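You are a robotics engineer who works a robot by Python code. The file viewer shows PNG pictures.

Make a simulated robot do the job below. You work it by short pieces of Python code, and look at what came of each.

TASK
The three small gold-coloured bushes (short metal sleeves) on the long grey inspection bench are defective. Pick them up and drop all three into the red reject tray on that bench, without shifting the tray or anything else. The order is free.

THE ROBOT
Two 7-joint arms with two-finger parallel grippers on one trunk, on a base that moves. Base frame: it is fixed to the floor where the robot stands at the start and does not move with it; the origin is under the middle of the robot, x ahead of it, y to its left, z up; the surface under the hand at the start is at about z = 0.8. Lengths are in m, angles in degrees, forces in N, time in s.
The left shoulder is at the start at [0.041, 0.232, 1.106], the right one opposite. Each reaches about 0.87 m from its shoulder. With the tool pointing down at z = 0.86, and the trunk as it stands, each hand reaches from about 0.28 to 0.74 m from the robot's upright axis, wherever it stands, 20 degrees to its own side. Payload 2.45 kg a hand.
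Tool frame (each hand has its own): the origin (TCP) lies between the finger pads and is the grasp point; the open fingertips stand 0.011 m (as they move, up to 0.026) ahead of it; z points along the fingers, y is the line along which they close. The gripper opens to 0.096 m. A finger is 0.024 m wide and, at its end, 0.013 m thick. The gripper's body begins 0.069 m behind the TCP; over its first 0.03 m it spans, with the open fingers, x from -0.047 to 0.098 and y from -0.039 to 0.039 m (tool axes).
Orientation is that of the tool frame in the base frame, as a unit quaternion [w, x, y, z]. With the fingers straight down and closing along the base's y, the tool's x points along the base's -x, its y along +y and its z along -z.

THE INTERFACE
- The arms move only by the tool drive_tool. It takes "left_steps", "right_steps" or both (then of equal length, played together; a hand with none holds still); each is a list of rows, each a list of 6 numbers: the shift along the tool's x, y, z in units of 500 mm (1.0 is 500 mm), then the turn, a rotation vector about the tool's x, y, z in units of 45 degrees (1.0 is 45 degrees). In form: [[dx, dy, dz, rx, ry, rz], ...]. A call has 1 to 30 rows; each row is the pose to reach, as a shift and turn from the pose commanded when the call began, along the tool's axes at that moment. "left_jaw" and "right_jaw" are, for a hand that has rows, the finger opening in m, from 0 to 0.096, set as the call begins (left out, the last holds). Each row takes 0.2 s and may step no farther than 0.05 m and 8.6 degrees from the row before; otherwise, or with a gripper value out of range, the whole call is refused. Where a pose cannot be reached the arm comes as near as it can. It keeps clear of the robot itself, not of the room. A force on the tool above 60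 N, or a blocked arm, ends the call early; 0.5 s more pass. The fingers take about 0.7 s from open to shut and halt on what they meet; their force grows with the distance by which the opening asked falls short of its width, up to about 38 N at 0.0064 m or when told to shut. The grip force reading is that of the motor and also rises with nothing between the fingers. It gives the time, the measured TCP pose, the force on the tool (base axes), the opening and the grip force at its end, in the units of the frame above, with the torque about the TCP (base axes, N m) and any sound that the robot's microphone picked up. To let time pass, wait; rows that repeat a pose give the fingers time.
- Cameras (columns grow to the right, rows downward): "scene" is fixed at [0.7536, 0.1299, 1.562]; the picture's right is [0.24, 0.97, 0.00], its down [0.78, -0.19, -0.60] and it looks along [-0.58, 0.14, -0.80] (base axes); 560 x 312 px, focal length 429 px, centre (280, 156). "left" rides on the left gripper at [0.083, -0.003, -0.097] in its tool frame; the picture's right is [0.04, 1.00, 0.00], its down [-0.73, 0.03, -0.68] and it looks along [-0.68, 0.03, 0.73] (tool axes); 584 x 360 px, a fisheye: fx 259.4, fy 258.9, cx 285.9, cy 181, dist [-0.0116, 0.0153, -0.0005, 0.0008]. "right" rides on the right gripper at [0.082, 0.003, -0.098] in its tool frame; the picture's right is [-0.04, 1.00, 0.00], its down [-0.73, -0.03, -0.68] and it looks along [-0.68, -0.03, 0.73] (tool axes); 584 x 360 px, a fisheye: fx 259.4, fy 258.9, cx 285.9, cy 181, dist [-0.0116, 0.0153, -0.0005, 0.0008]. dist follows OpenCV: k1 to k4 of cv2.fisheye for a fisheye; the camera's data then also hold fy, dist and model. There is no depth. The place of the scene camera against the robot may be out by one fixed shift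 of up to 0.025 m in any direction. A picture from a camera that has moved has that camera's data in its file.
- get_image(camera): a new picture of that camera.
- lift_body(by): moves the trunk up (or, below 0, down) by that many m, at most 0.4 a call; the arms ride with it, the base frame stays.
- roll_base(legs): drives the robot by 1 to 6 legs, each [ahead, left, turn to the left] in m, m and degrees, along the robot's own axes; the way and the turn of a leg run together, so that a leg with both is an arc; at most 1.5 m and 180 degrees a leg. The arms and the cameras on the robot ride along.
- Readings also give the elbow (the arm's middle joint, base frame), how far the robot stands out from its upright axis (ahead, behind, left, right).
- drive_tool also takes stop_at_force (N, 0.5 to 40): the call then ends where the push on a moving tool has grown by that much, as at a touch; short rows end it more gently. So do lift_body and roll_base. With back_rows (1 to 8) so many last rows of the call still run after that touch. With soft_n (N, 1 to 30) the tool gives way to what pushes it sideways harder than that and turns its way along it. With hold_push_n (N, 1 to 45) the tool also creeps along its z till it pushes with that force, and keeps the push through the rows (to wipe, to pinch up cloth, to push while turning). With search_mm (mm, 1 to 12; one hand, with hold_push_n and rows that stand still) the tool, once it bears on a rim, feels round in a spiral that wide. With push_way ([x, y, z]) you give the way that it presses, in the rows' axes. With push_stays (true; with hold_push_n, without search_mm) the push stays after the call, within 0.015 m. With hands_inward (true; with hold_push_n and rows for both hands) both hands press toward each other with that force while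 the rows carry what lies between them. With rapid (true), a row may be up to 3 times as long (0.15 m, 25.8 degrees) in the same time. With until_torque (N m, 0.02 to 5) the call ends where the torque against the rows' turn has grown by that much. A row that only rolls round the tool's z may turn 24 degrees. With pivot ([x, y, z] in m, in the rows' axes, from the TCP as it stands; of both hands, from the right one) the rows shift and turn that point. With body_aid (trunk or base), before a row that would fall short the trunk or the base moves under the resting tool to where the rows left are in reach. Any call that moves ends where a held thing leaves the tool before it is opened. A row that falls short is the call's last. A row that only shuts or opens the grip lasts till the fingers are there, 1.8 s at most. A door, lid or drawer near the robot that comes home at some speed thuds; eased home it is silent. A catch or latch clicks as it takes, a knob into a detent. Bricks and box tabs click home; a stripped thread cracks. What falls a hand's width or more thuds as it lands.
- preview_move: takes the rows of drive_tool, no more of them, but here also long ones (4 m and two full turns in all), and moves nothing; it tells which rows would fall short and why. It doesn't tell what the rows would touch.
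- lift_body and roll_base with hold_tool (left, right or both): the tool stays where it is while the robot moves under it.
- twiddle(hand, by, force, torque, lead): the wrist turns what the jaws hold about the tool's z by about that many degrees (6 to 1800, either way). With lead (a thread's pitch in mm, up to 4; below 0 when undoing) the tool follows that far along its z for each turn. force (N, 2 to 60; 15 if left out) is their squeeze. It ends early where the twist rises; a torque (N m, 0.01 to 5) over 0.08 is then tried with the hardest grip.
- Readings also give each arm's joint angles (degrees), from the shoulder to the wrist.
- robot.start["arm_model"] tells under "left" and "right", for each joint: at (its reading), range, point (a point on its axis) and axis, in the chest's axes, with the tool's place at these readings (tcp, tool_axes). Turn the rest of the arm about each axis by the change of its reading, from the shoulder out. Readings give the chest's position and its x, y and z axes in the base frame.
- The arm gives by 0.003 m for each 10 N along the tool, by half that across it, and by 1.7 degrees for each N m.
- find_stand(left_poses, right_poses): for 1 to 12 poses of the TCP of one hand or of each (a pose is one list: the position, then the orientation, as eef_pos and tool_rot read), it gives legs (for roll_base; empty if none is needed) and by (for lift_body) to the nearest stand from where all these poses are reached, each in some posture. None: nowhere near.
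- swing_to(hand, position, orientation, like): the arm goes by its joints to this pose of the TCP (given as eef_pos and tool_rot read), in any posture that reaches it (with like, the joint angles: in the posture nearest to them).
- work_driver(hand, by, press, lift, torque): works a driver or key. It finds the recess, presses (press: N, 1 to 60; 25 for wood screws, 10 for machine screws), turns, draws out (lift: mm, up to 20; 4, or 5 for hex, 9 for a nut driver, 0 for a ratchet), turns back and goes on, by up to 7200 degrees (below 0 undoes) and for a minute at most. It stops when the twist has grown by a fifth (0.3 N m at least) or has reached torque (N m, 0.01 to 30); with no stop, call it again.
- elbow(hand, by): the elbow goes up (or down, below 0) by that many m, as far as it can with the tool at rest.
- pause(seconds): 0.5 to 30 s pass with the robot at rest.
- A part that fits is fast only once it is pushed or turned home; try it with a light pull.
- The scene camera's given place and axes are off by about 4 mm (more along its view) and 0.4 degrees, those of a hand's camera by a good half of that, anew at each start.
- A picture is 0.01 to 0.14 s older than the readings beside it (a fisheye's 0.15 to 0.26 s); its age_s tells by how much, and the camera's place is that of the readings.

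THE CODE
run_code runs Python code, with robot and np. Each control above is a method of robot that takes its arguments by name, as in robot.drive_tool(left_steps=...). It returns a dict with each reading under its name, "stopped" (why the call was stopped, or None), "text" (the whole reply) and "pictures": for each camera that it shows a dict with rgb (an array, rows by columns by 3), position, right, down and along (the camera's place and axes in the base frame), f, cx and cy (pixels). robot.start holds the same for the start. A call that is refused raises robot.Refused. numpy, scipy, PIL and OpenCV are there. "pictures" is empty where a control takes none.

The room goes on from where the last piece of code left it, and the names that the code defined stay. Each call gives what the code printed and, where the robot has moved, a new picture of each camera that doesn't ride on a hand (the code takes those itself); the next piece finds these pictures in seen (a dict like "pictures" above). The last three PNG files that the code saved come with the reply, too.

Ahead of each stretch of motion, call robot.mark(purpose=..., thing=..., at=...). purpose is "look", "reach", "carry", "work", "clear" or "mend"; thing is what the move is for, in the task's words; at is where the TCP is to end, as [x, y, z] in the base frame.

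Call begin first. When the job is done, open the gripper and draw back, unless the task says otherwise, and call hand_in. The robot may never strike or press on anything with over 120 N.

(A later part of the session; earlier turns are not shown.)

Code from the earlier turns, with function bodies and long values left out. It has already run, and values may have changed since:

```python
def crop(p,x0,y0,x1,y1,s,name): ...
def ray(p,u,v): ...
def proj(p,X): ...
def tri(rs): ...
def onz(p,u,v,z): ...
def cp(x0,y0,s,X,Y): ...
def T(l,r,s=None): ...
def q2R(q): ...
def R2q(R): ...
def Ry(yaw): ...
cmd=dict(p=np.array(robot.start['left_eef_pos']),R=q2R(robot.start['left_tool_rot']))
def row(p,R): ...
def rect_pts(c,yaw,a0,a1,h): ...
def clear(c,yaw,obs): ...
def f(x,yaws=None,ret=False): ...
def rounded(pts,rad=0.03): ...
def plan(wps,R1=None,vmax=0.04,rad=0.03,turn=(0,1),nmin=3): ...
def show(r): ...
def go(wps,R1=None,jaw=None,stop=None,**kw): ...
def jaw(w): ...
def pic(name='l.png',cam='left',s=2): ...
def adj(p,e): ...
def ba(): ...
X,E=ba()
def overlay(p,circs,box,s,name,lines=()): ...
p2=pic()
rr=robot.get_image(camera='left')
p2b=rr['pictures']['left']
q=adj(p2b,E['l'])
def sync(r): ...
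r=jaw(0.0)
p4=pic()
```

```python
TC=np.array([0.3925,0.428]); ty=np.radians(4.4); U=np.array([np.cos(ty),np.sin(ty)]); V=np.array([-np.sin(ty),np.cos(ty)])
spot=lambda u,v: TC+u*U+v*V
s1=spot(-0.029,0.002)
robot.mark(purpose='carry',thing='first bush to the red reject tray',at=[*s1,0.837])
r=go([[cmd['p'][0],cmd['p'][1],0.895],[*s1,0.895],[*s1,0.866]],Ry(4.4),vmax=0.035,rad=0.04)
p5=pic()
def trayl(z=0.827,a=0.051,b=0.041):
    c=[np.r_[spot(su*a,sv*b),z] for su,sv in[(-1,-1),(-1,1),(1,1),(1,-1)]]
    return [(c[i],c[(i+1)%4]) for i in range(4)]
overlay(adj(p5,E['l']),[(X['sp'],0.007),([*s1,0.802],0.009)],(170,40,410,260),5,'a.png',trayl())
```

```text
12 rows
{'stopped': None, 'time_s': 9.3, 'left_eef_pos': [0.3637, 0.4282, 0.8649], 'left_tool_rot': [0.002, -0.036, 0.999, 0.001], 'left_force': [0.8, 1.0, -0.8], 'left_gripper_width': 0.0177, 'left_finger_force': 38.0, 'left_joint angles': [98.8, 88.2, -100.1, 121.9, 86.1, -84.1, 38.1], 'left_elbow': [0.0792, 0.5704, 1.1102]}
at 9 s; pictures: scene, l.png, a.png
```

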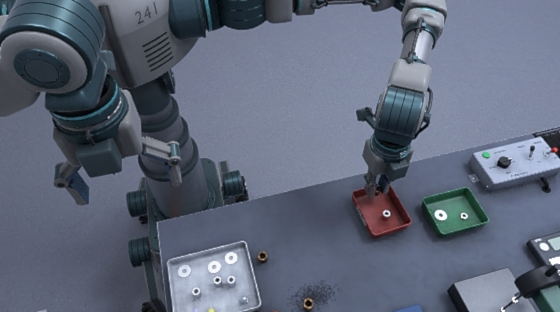

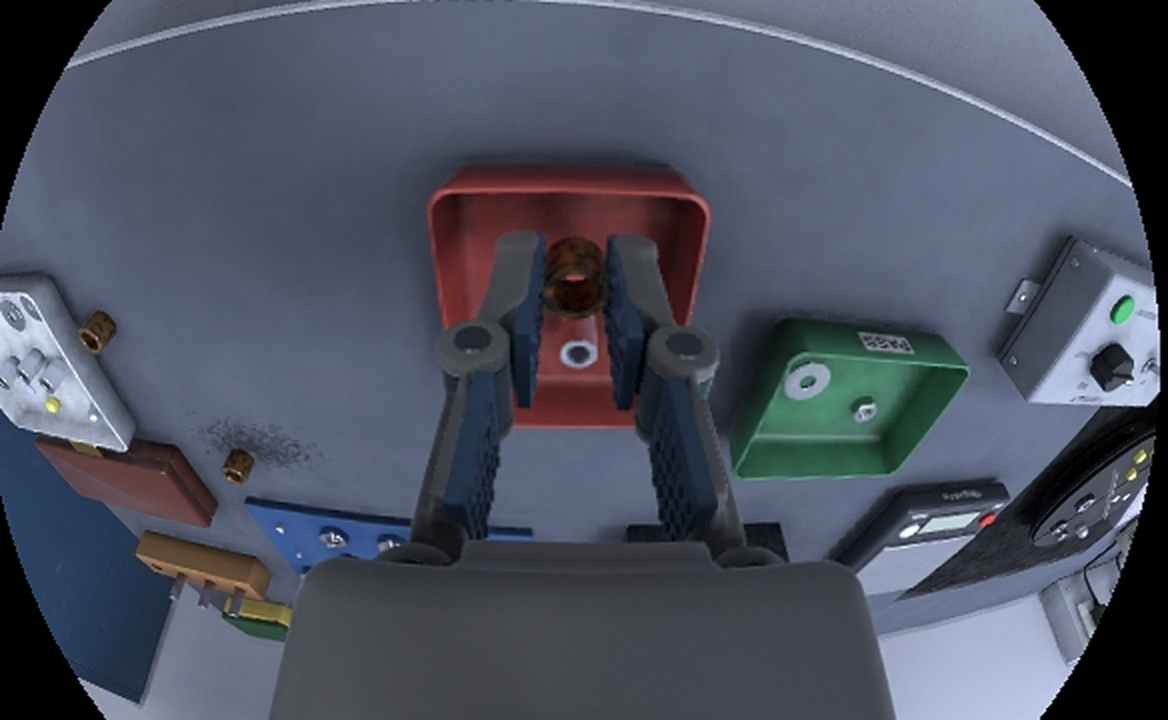

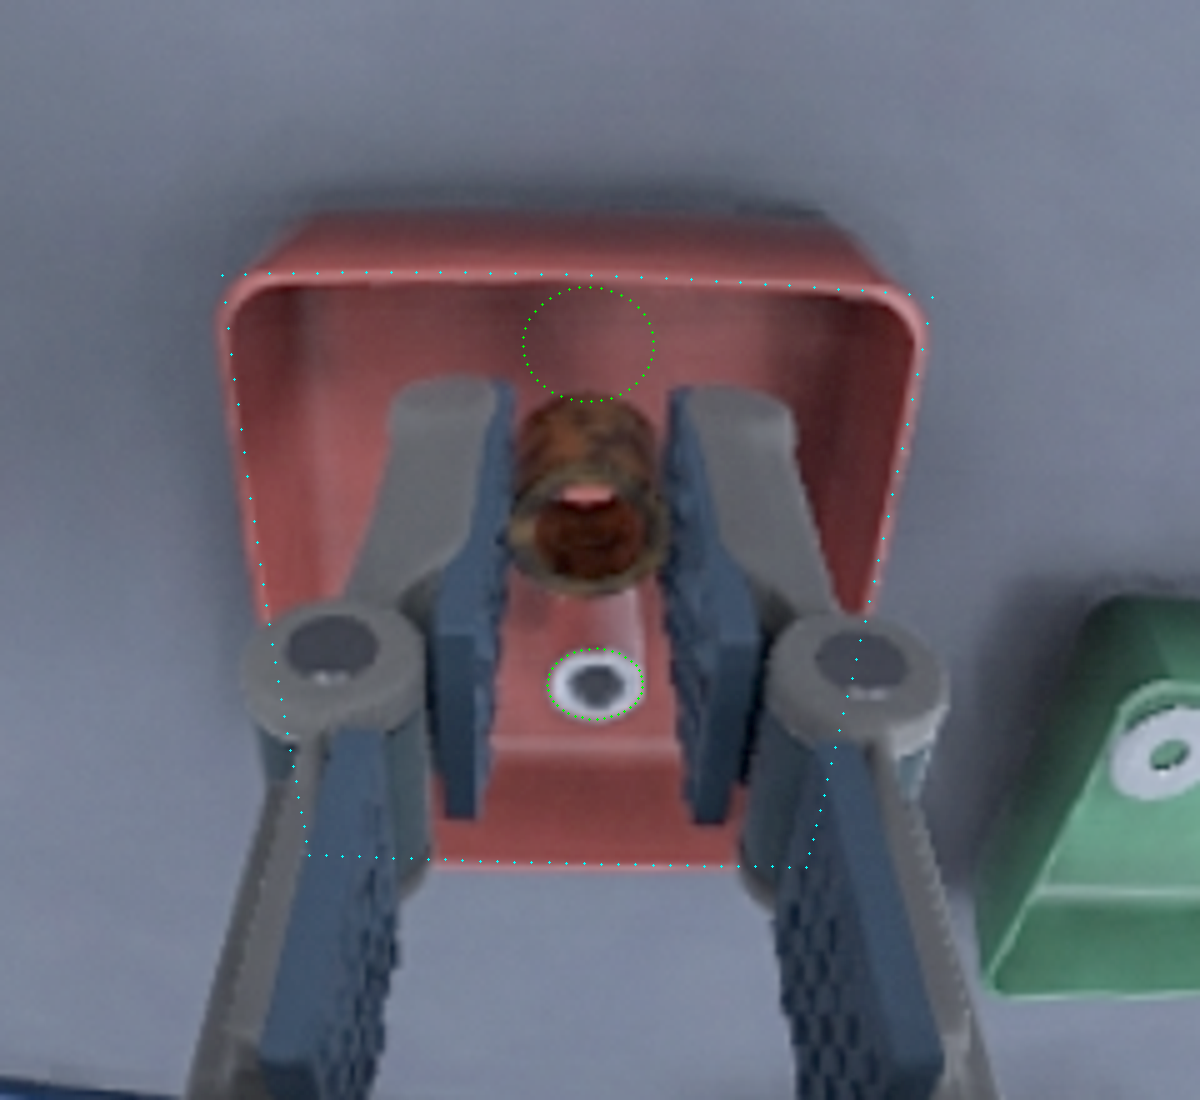

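```python
r=go([[*s1,0.8375]],stop=4,vmax=0.015)
if not r['stopped']:
    robot.mark(purpose='clear',thing='first bush, let go in the red reject tray',at=[*s1,0.8375])
    r=jaw(0.027)
p6=pic(); print(r['text'][-300:])
```

```text
3 rows
{'stopped': None, 'time_s': 10.8, 'left_eef_pos': [0.3654, 0.428, 0.8345], 'left_tool_rot': [0.001, -0.036, 0.999, 0.001], 'left_force': [-0.3, 0.3, -0.5], 'left_gripper_width': 0.0177, 'left_finger_force': 37.5, 'left_joint angles': [95.3, 87.3, -102.0, 120.7, 83.3, -79.5, 38.2], 'left_elbow': [0.0902, 0.5736, 1.1063]}
{'stopped': None, 'time_s': 11.6, 'left_eef_pos': [0.3648, 0.4284, 0.8352], 'left_tool_rot': [0.003, -0.036, 0.999, 0.0], 'left_force': [-1.1, -0.7, 0.6], 'left_gripper_width': 0.0263, 'left_finger_force': 0.2, 'left_joint angles': [95.3, 87.4, -101.9, 120.8, 83.4, -79.4, 38.2], 'left_elbow': [0.0838, 0.5724, 1.1056]}
 about the tool's z of: [210.0, -130.0]
trunk travel left (down, up): [-0.28, 0.287]
robot x, y, heading: [-0.0011, -0.0003, -0.1]
stands out: [0.499, 0.275, 0.645, 0.324]
chest position: [0.0238, 0.0032, 1.1112]
chest axes: [[0.9952, -0.0003, -0.0974], [0.0, 1.0, -0.0029], [0.0974, 0.0029, 0.9952]]
at 12 s; pictures: scene, l.png
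```

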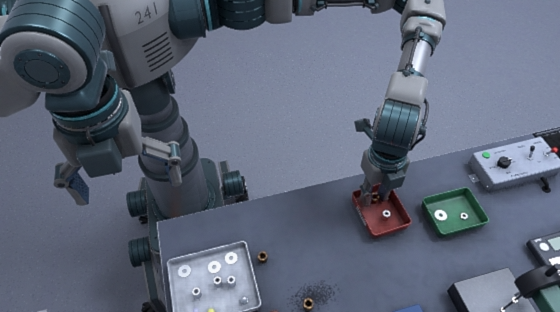

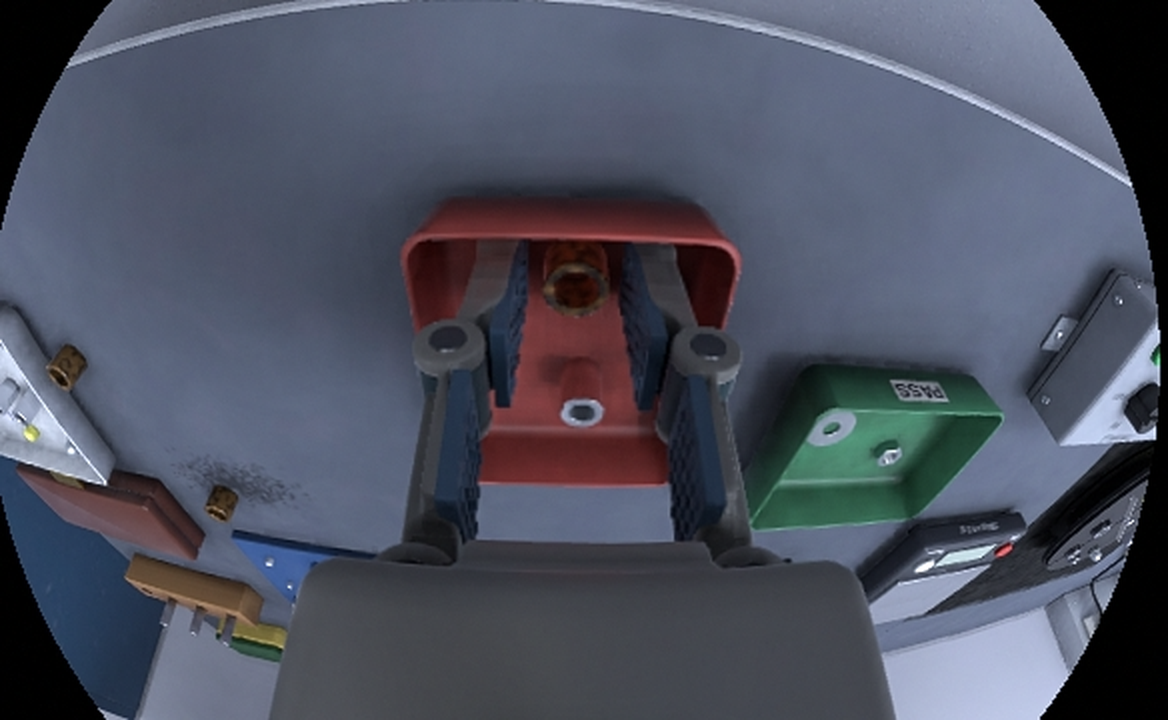

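```python
bn=np.array([0.537,0.2357])
robot.mark(purpose='reach',thing='second gold-coloured bush',at=[*bn,0.830])
r=go([[*s1,0.895],[*bn,0.895],[*bn,0.857]],Ry(4.4),vmax=0.035,rad=0.035)
p7=pic(); q=adj(p7,E['l'])
overlay(q,[(X['bn']-[0,0,h],0.009) for h in (0,0.014)],(210,70,370,200),6,'a.png')
```

```text
13 rows
{'stopped': None, 'time_s': 14.6, 'left_eef_pos': [0.5366, 0.2359, 0.8576], 'left_tool_rot': [0.003, -0.036, 0.999, -0.001], 'left_force': [0.6, -0.8, -0.1], 'left_gripper_width': 0.0263, 'left_finger_force': 0.1, 'left_joint angles': [99.3, 44.7, -101.8, 94.9, 91.4, -80.3, 54.0], 'left_elbow': [0.3053, 0.4519, 1.1197]}
at 15 s; pictures: scene, l.png, a.png
```

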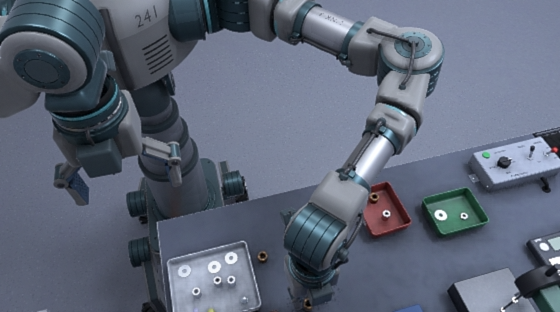

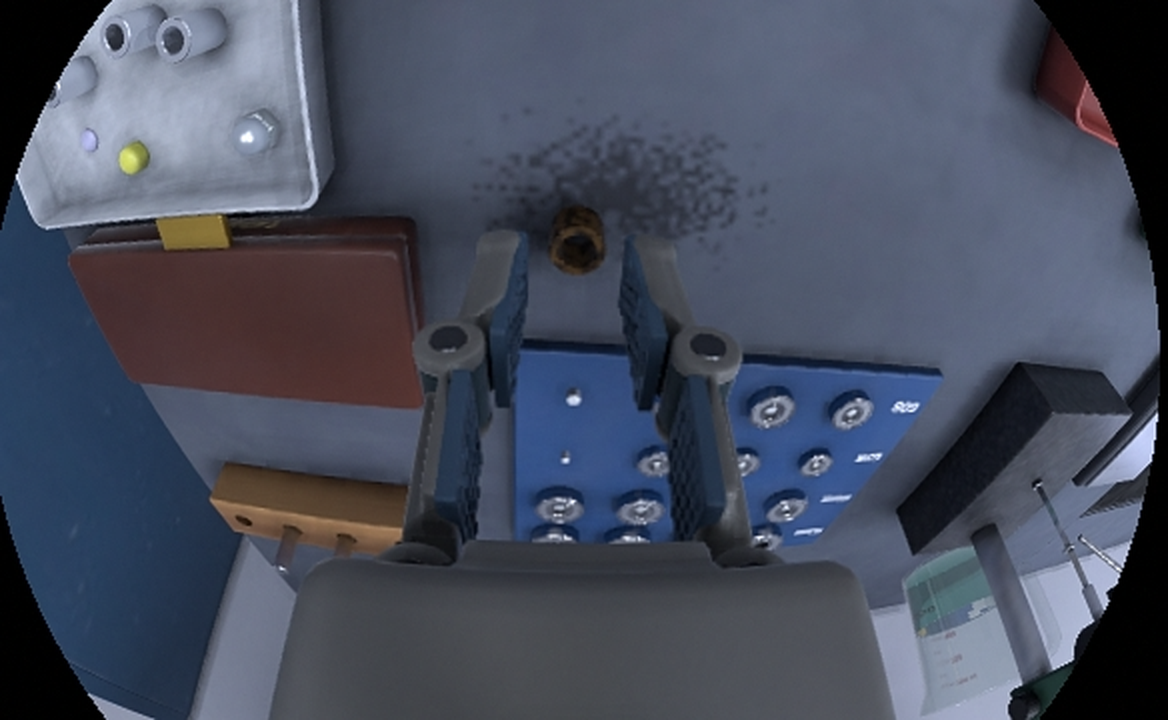

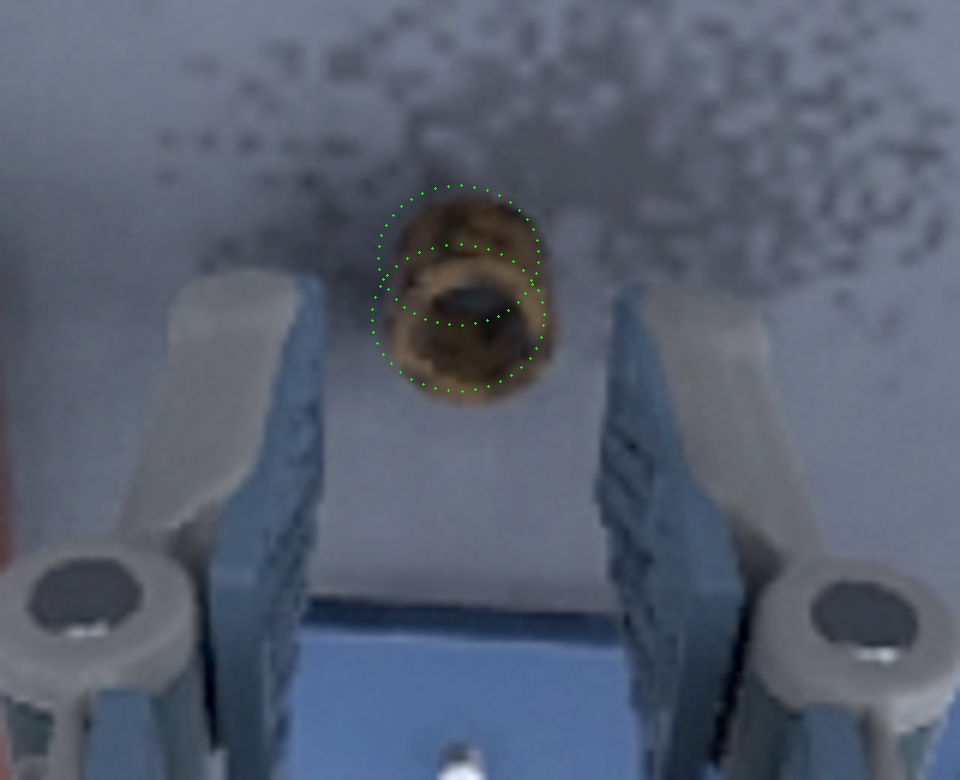

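```python
t=onz(q,*cp(210,70,6,472,333),0.8145);print(t)
tg=0.5*(t[:2]+bn)+[0,0.0004]
r=go([[*tg,0.831]],jaw=0.038,stop=6,vmax=0.015)
p8=pic('a.png')
if not r['stopped']:
    r=jaw(0.0)
    p9=pic()
```

```text
[0.5391 0.2373 0.8145]
3 rows
{'stopped': None, 'time_s': 15.9, 'left_eef_pos': [0.5395, 0.2364, 0.8302], 'left_tool_rot': [0.002, -0.035, 0.999, -0.001], 'left_force': [0.4, -0.7, -0.3], 'left_gripper_width': 0.0378, 'left_finger_force': 0.1, 'left_joint angles': [96.5, 44.3, -102.4, 93.6, 89.5, -77.9, 53.4], 'left_elbow': [0.3049, 0.4501, 1.1075]}
{'stopped': None, 'time_s': 16.8, 'left_eef_pos': [0.5393, 0.2364, 0.8304], 'left_tool_rot': [0.001, -0.035, 0.999, -0.002], 'left_force': [0.4, 0.1, -0.1], 'left_gripper_width': 0.0175, 'left_finger_force': 37.6, 'left_joint angles': [96.5, 44.4, -102.3, 93.6, 89.6, -78.0, 53.3], 'left_elbow': [0.3049, 0.4483, 1.1066]}
at 17 s; pictures: scene, a.png, l.png
```

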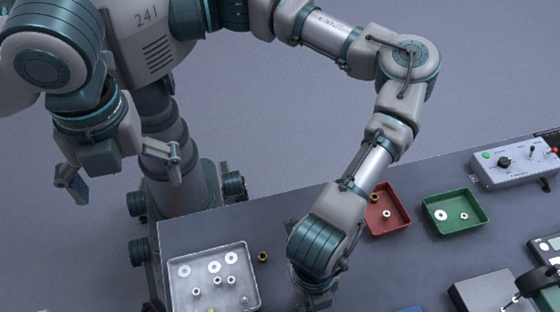

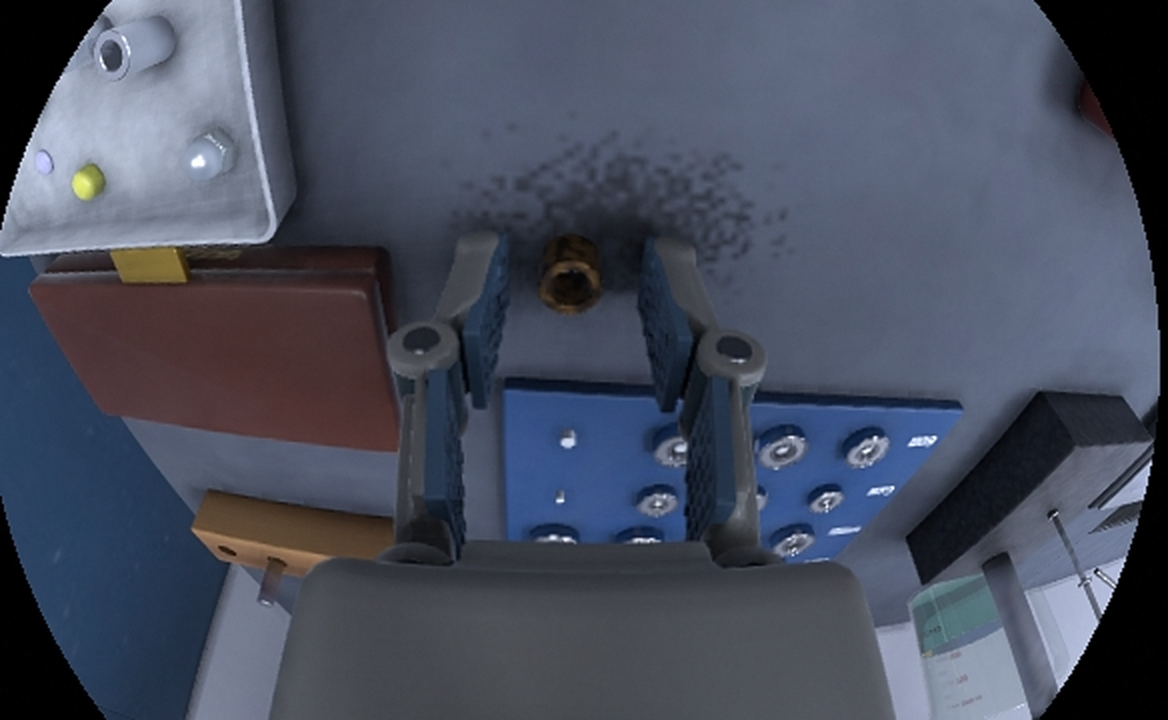

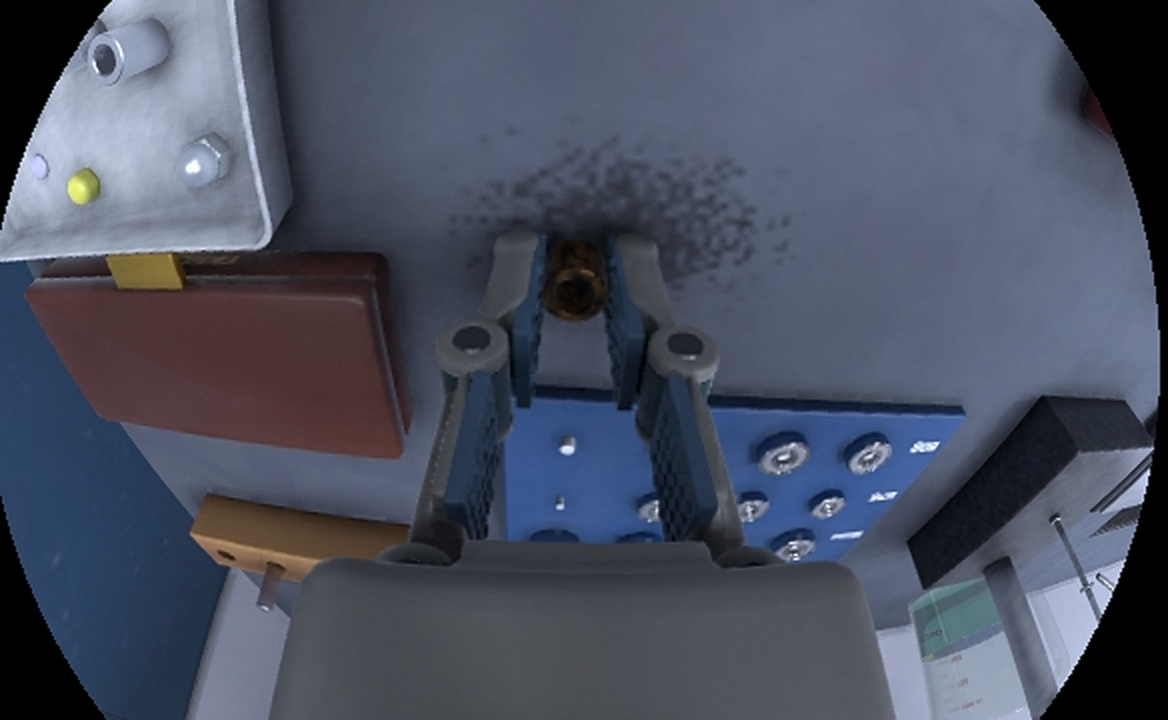

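```python
s2=spot(-0.006,0.004)
robot.mark(purpose='carry',thing='second bush to the red reject tray',at=[*s2,0.837])
r=go([[cmd['p'][0],cmd['p'][1],0.895],[*s2,0.895],[*s2,0.866]],Ry(4.4),vmax=0.035,rad=0.04)
p10=pic();q=adj(p10,E['l'])
overlay(q,[(X['sp'],0.007),([0.3645,0.4283,0.817],0.009)],(170,40,410,260),5,'a.png',trayl())
print(s2)
```

```text
13 rows
{'stopped': None, 'time_s': 19.8, 'left_eef_pos': [0.387, 0.4336, 0.8643], 'left_tool_rot': [0.001, -0.035, 0.999, -0.001], 'left_force': [0.5, 0.6, 0.0], 'left_gripper_width': 0.0175, 'left_finger_force': 37.9, 'left_joint angles': [97.9, 85.0, -99.4, 116.9, 86.8, -83.5, 36.2], 'left_elbow': [0.0987, 0.5709, 1.1117]}
[0.3862 0.4315]
at 20 s; pictures: scene, l.png, a.png
```

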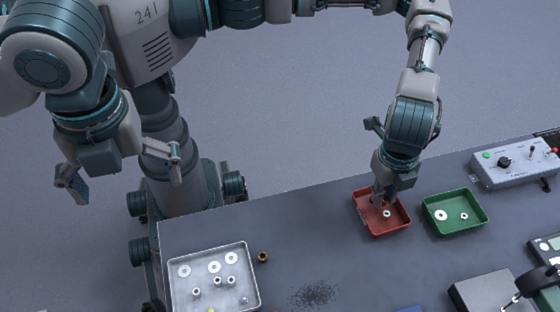

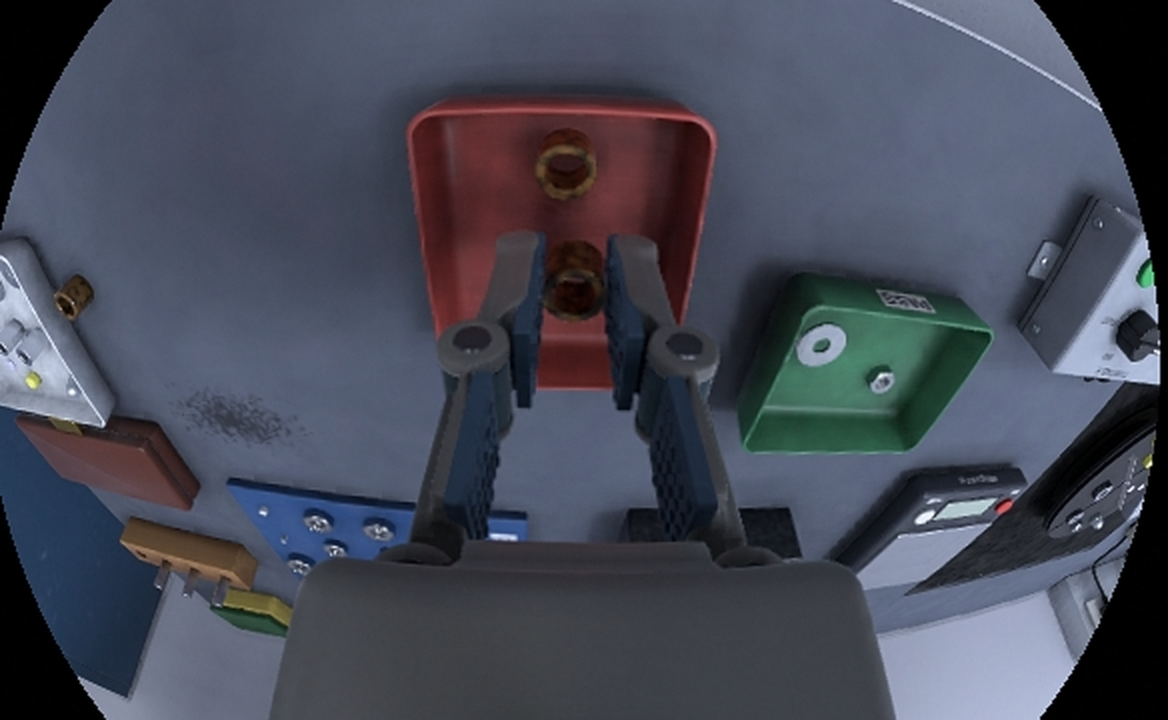

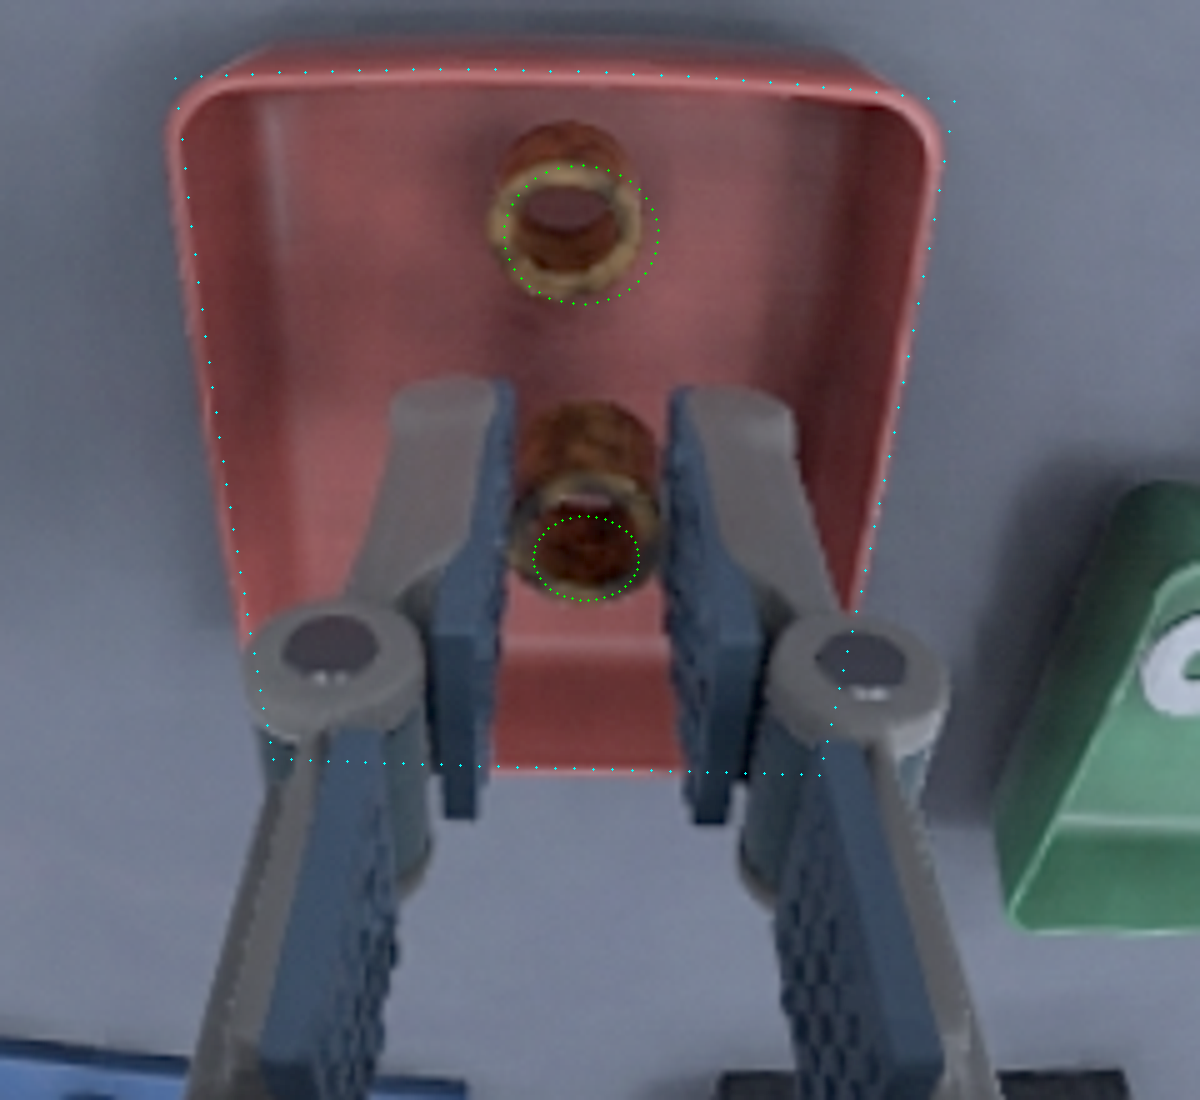

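```python
s2c=s2+[-0.0015,-0.001]
r=go([[*s2c,0.838]],stop=4,vmax=0.015)
if not r['stopped']:
    robot.mark(purpose='clear',thing='second bush, let go in the red reject tray',at=[*s2c,0.838])
    r=jaw(0.026)
p11=pic()
```

```text
3 rows
{'stopped': None, 'time_s': 21.3, 'left_eef_pos': [0.3851, 0.4327, 0.8346], 'left_tool_rot': [0.001, -0.035, 0.999, -0.002], 'left_force': [0.0, -1.1, -0.5], 'left_gripper_width': 0.0175, 'left_finger_force': 37.5, 'left_joint angles': [94.7, 84.6, -100.9, 116.5, 84.5, -79.4, 36.5], 'left_elbow': [0.1013, 0.5692, 1.1035]}
{'stopped': None, 'time_s': 21.8, 'left_eef_pos': [0.3847, 0.433, 0.8347], 'left_tool_rot': [0.001, -0.036, 0.999, -0.002], 'left_force': [0.3, -0.2, -0.8], 'left_gripper_width': 0.0256, 'left_finger_force': 0.1, 'left_joint angles': [94.7, 84.7, -100.9, 116.5, 84.6, -79.4, 36.4], 'left_elbow': [0.1008, 0.5697, 1.1075]}
at 22 s; pictures: scene, l.png
```

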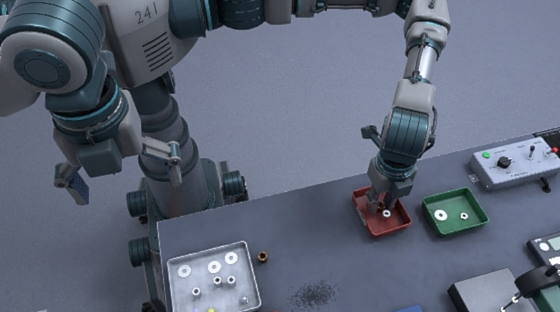

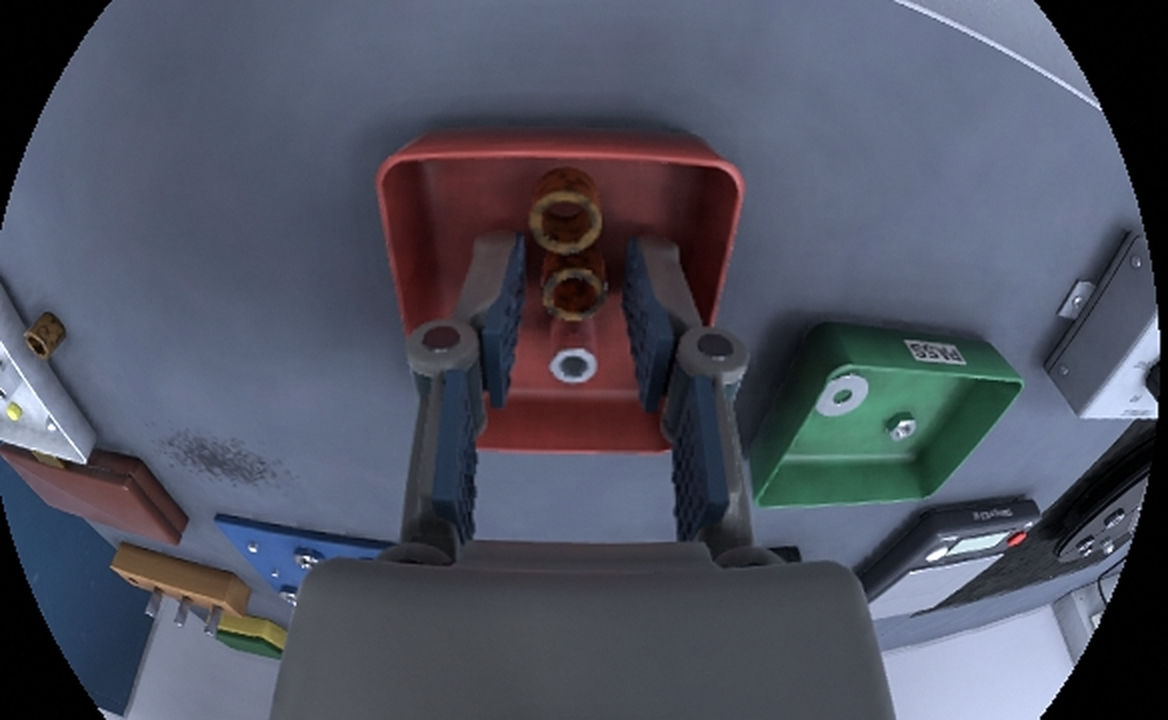

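```python
b0=np.array([0.4315,0.1782])
robot.mark(purpose='reach',thing='third gold-coloured bush',at=[*b0,0.830])
r=go([[*s2c,0.90],[*b0,0.90],[*b0,0.860]],Ry(-87),vmax=0.035,rad=0.035,turn=(0.12,0.95))
p12=pic(); q=adj(p12,E['l'])
overlay(q,[(X['b0']-[0,0,h],0.009) for h in (0,0.014)],(210,70,370,200),6,'a.png',[([0.41,0.1555,0.818],[0.48,0.156,0.818])])
```

```text
19 rows
{'stopped': None, 'time_s': 25.9, 'left_eef_pos': [0.4321, 0.1784, 0.8597], 'left_tool_rot': [0.0, 0.689, 0.725, 0.001], 'left_force': [1.5, -0.3, -0.7], 'left_gripper_width': 0.0256, 'left_finger_force': 0.0, 'left_joint angles': [98.1, 46.8, -101.1, 117.8, 87.1, -81.1, -16.0], 'left_elbow': [0.2952, 0.4639, 1.1202]}
at 26 s; pictures: scene, l.png, a.png
```

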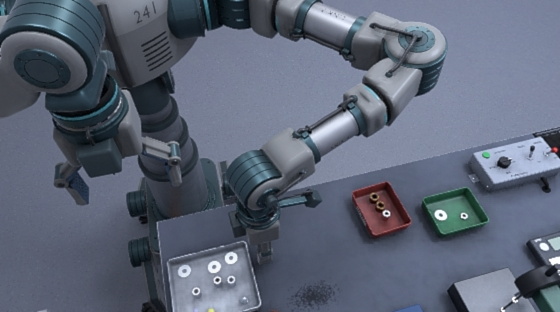

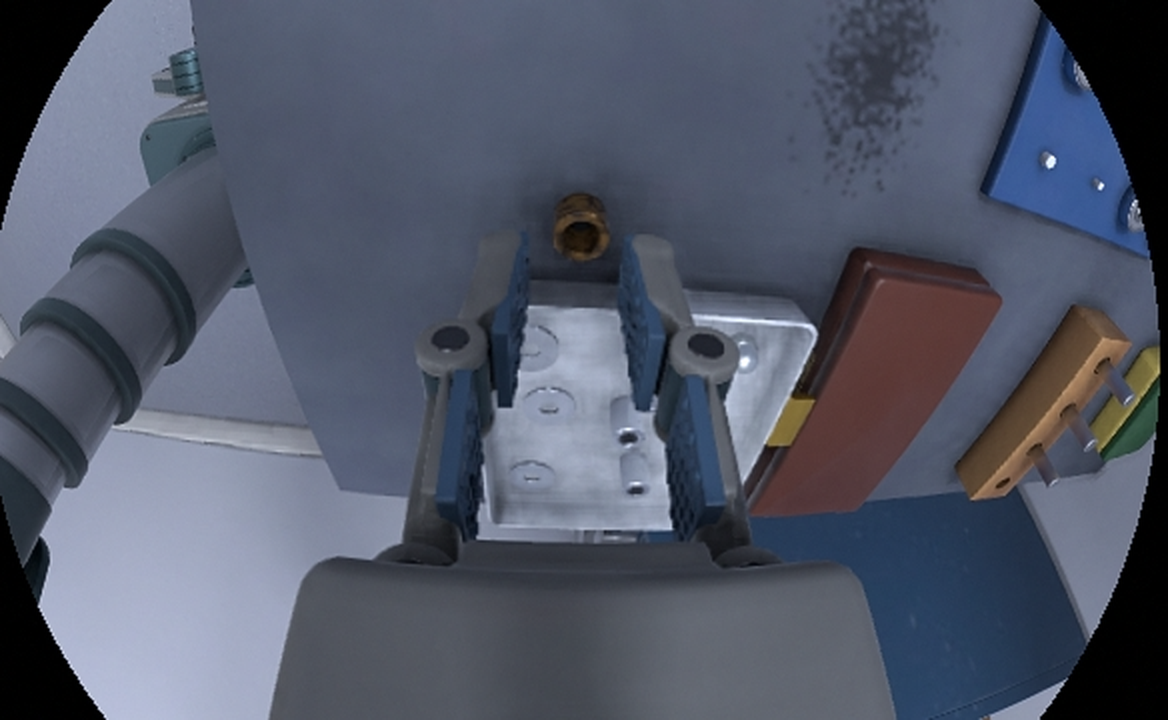

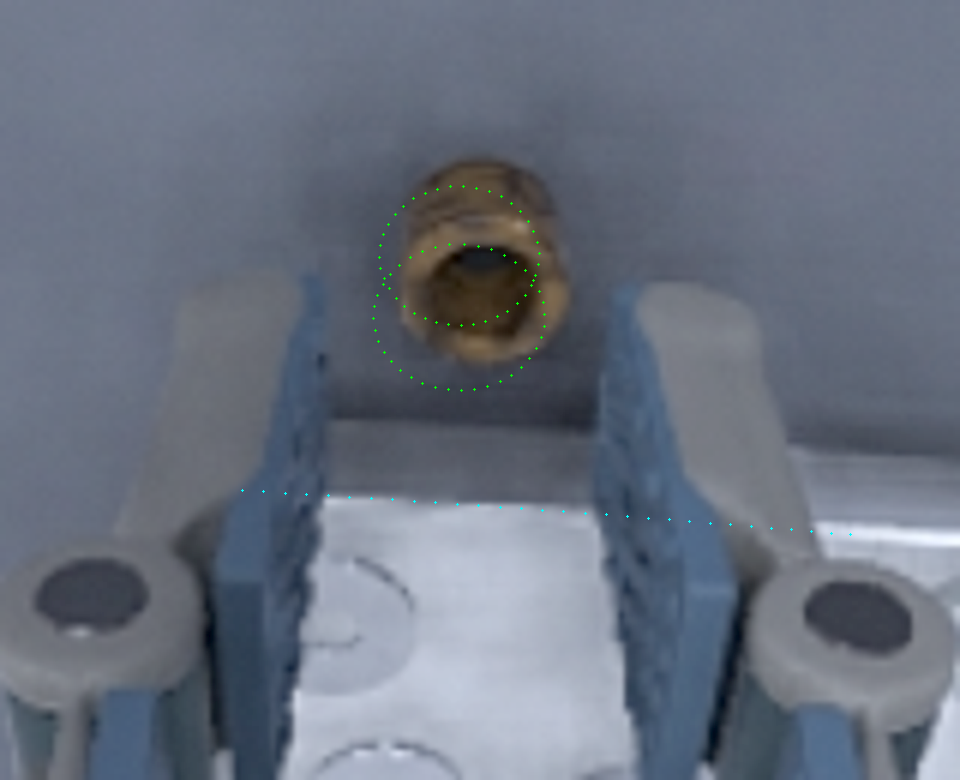

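```python
t=onz(q,*cp(210,70,6,484,291),0.8145)
q4=adj(p4,E['l']); h=onz(q4,*cp(220,80,7,474,468),0.8145); ht=q2R([0.001,-0.041,0.999,-0.004]).inv().apply(h-[0.4614,0.2292,0.8308])
print(t,ht)
tg=(t-cmd['R'].apply([0,ht[1],0]))[:2]-[0.001,0.0005]; print(tg)
r=go([[*tg,0.831]],jaw=0.038,stop=6,vmax=0.015)
p13=pic('a.png')
if not r['stopped']:
    r=jaw(0.0)
    p14=pic()
```

```text
[0.4346 0.1813 0.8145] [ 0.0021 -0.0005  0.0163]
[0.4341 0.1808]
3 rows
{'stopped': None, 'time_s': 27.5, 'left_eef_pos': [0.4337, 0.18, 0.8291], 'left_tool_rot': [0.0, 0.689, 0.725, 0.0], 'left_force': [0.0, 0.8, 0.0], 'left_gripper_width': 0.0377, 'left_finger_force': 0.1, 'left_joint angles': [94.9, 46.6, -102.5, 116.4, 83.7, -78.7, -16.5], 'left_elbow': [0.2969, 0.4588, 1.1046]}
{'stopped': None, 'time_s': 28.0, 'left_eef_pos': [0.4335, 0.1803, 0.8295], 'left_tool_rot': [0.004, 0.688, 0.725, 0.001], 'left_force': [0.2, -0.5, 0.3], 'left_gripper_width': 0.0181, 'left_finger_force': 38.0, 'left_joint angles': [94.9, 46.8, -102.4, 116.8, 83.3, -78.4, -16.3], 'left_elbow': [0.2972, 0.4618, 1.1068]}
at 28 s; pictures: scene, a.png, l.png
```

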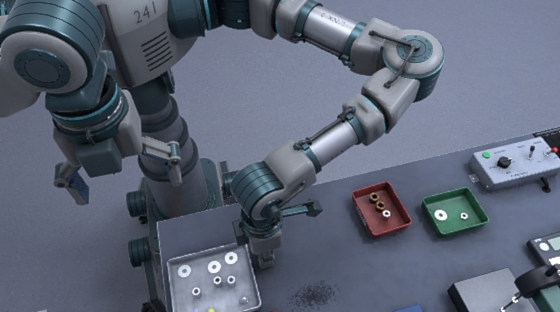

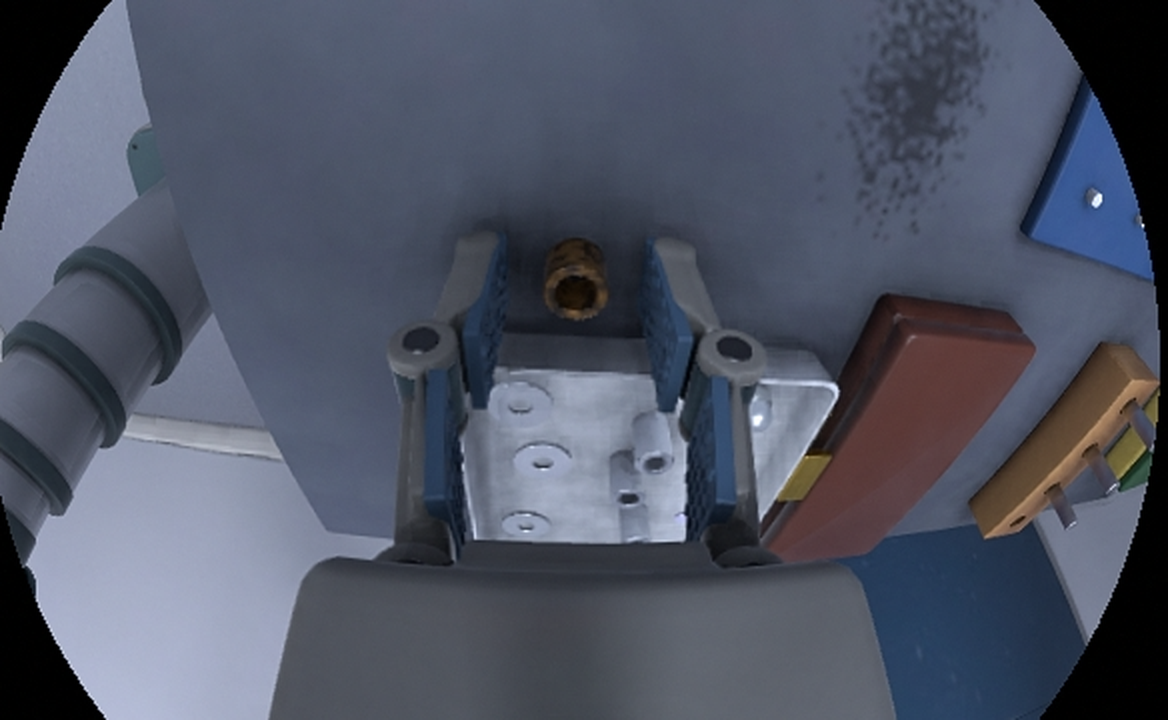

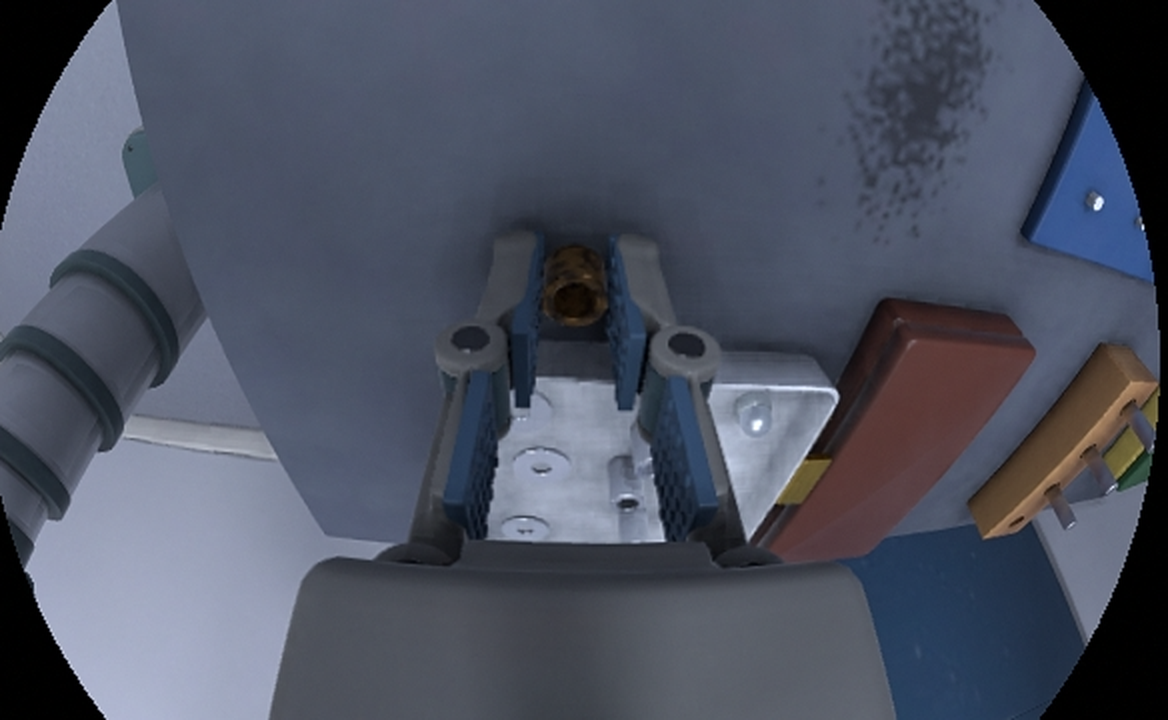

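```python
s3=spot(0.010,-0.0205)
robot.mark(purpose='carry',thing='third bush to the red reject tray',at=[*s3,0.837])
r=go([[cmd['p'][0],cmd['p'][1],0.895],[*s3,0.895],[*s3,0.866]],Ry(-85.6),vmax=0.035,rad=0.04,turn=(0.2,0.9))
p15=pic();q=adj(p15,E['l'])
Rt=q2R(r['left_tool_rot']);pt=np.array(r['left_eef_pos']);ln=[]
for sy in(-1,1):
    c=[np.r_[(pt+Rt.apply([a,sy*b,0]))[:2],0.818] for a,b in[(0.012,0.009),(0.012,0.027),(-0.012,0.027),(-0.012,0.009)]]
    ln+=[(c[i],c[(i+1)%4]) for i in range(4)]
overlay(q,[(X['sp'],0.007),([0.364,0.4265,0.817],0.009),([0.3845,0.4325,0.817],0.009)],(150,0,410,220),5,'a.png',trayl()+ln)
print(s3)
```

```text
12 rows
{'stopped': None, 'time_s': 30.8, 'left_eef_pos': [0.4048, 0.4107, 0.866], 'left_tool_rot': [0.002, 0.679, 0.734, 0.002], 'left_force': [-0.7, -0.8, 0.0], 'left_gripper_width': 0.0181, 'left_finger_force': 38.1, 'left_joint angles': [97.4, 80.6, -98.6, 116.1, 87.0, -83.6, -50.0], 'left_elbow': [0.1259, 0.5657, 1.1098]}
[0.404  0.4083]
at 31 s; pictures: scene, l.png, a.png
```

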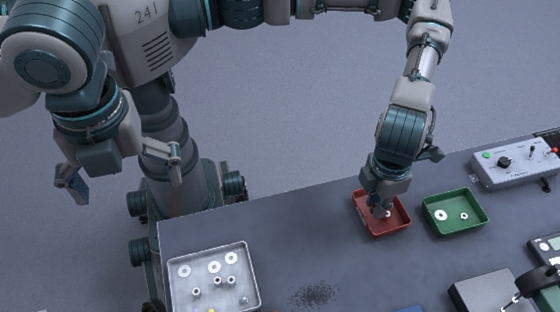

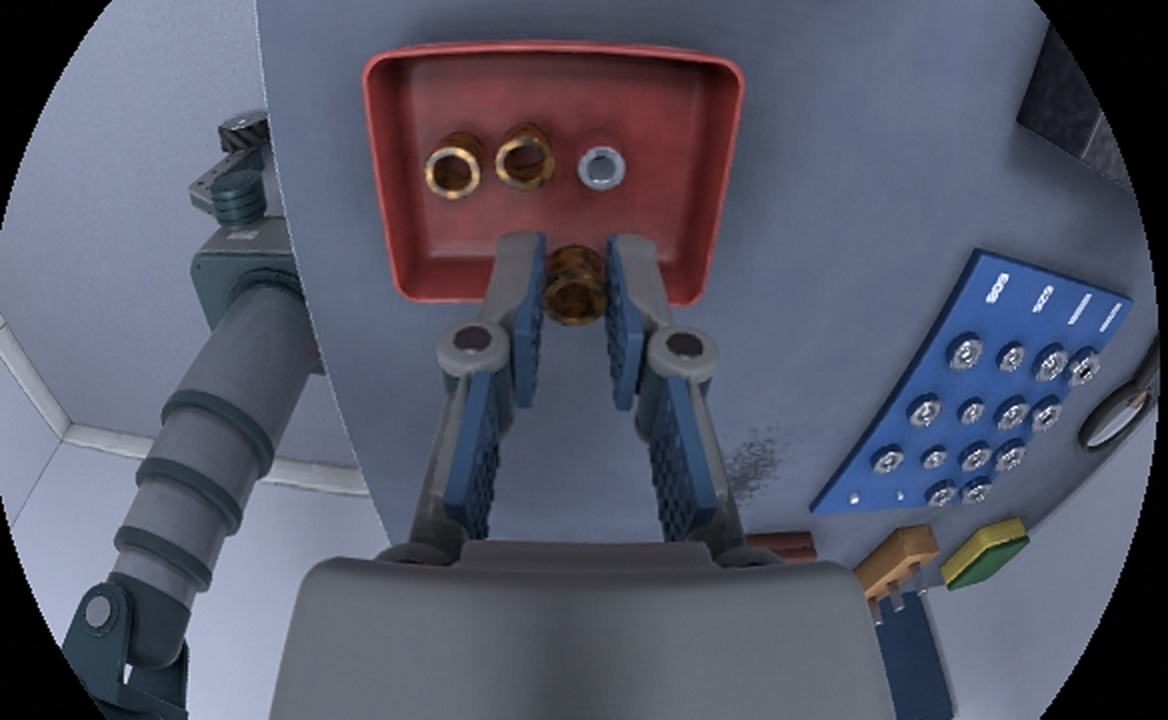

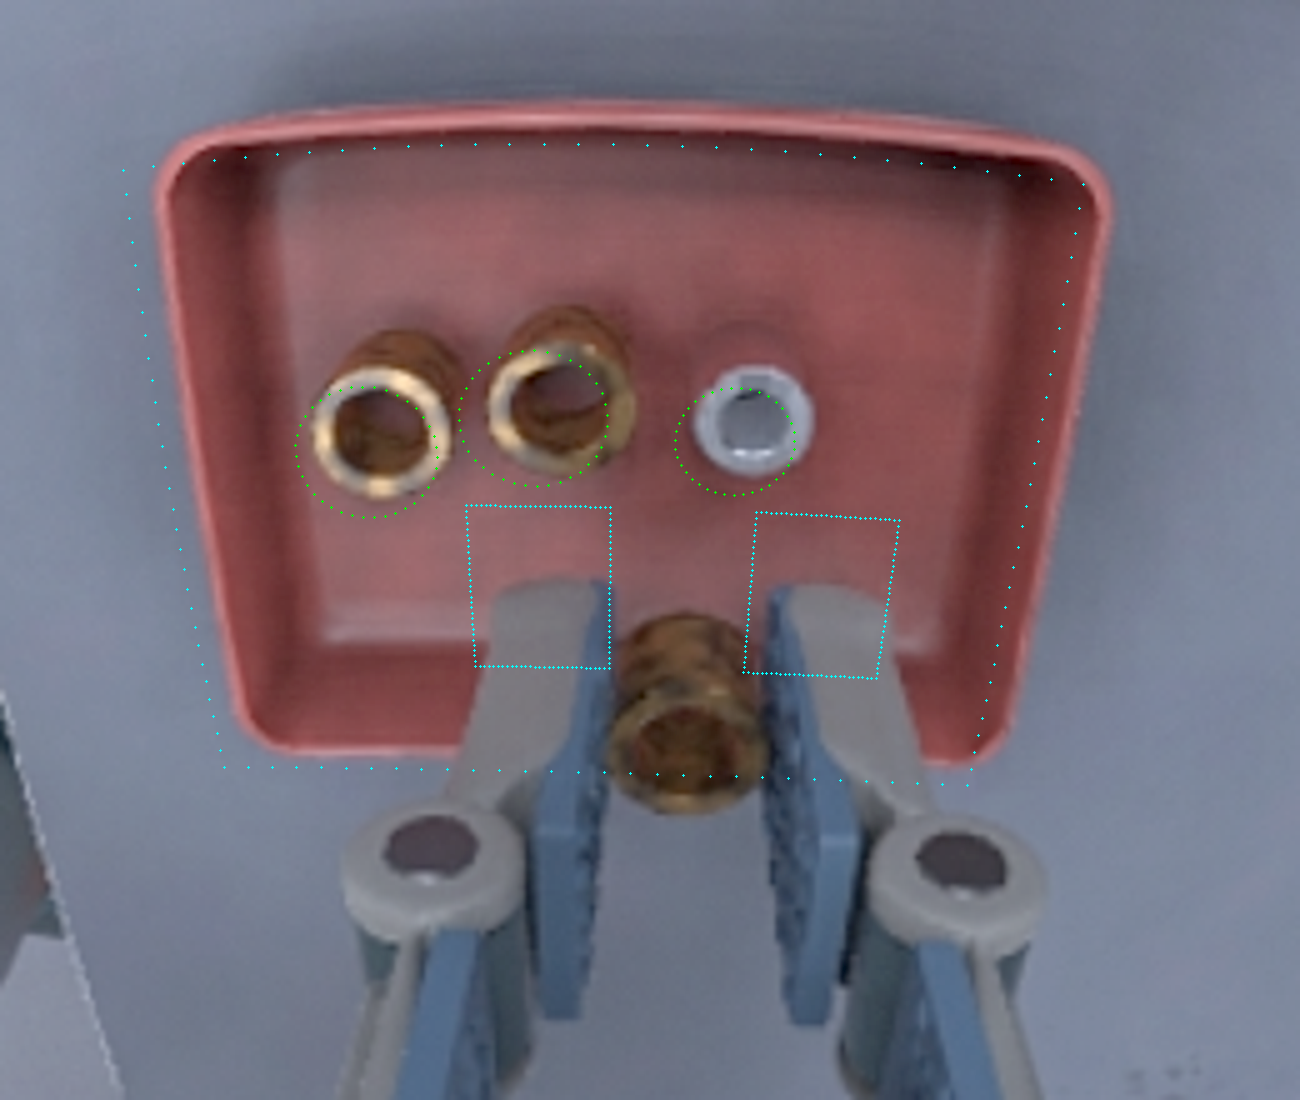

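```python
s3c=s3+[0.0,-0.0028]
r=go([[*s3c,0.855],[*s3c,0.837]],stop=4,vmax=0.015,rad=0.008)
if not r['stopped']:
    robot.mark(purpose='clear',thing='third bush, let go in the red reject tray',at=[*s3c,0.837])
    r=jaw(0.026)
p16=pic()
```

```text
3 rows
{'stopped': None, 'time_s': 32.4, 'left_eef_pos': [0.4049, 0.4077, 0.8344], 'left_tool_rot': [0.003, 0.679, 0.734, 0.001], 'left_force': [-0.3, 0.0, -0.7], 'left_gripper_width': 0.0181, 'left_finger_force': 37.6, 'left_joint angles': [95.8, 79.4, -102.6, 115.4, 84.4, -78.7, -49.0], 'left_elbow': [0.1315, 0.5635, 1.1081]}
{'stopped': None, 'time_s': 32.9, 'left_eef_pos': [0.4047, 0.4079, 0.8347], 'left_tool_rot': [0.003, 0.679, 0.734, 0.001], 'left_force': [-0.2, 0.1, -0.2], 'left_gripper_width': 0.0259, 'left_finger_force': 0.1, 'left_joint angles': [95.8, 79.5, -102.6, 115.4, 84.5, -78.7, -49.1], 'left_elbow': [0.1315, 0.5635, 1.1081]}
at 33 s; pictures: scene, l.png
```

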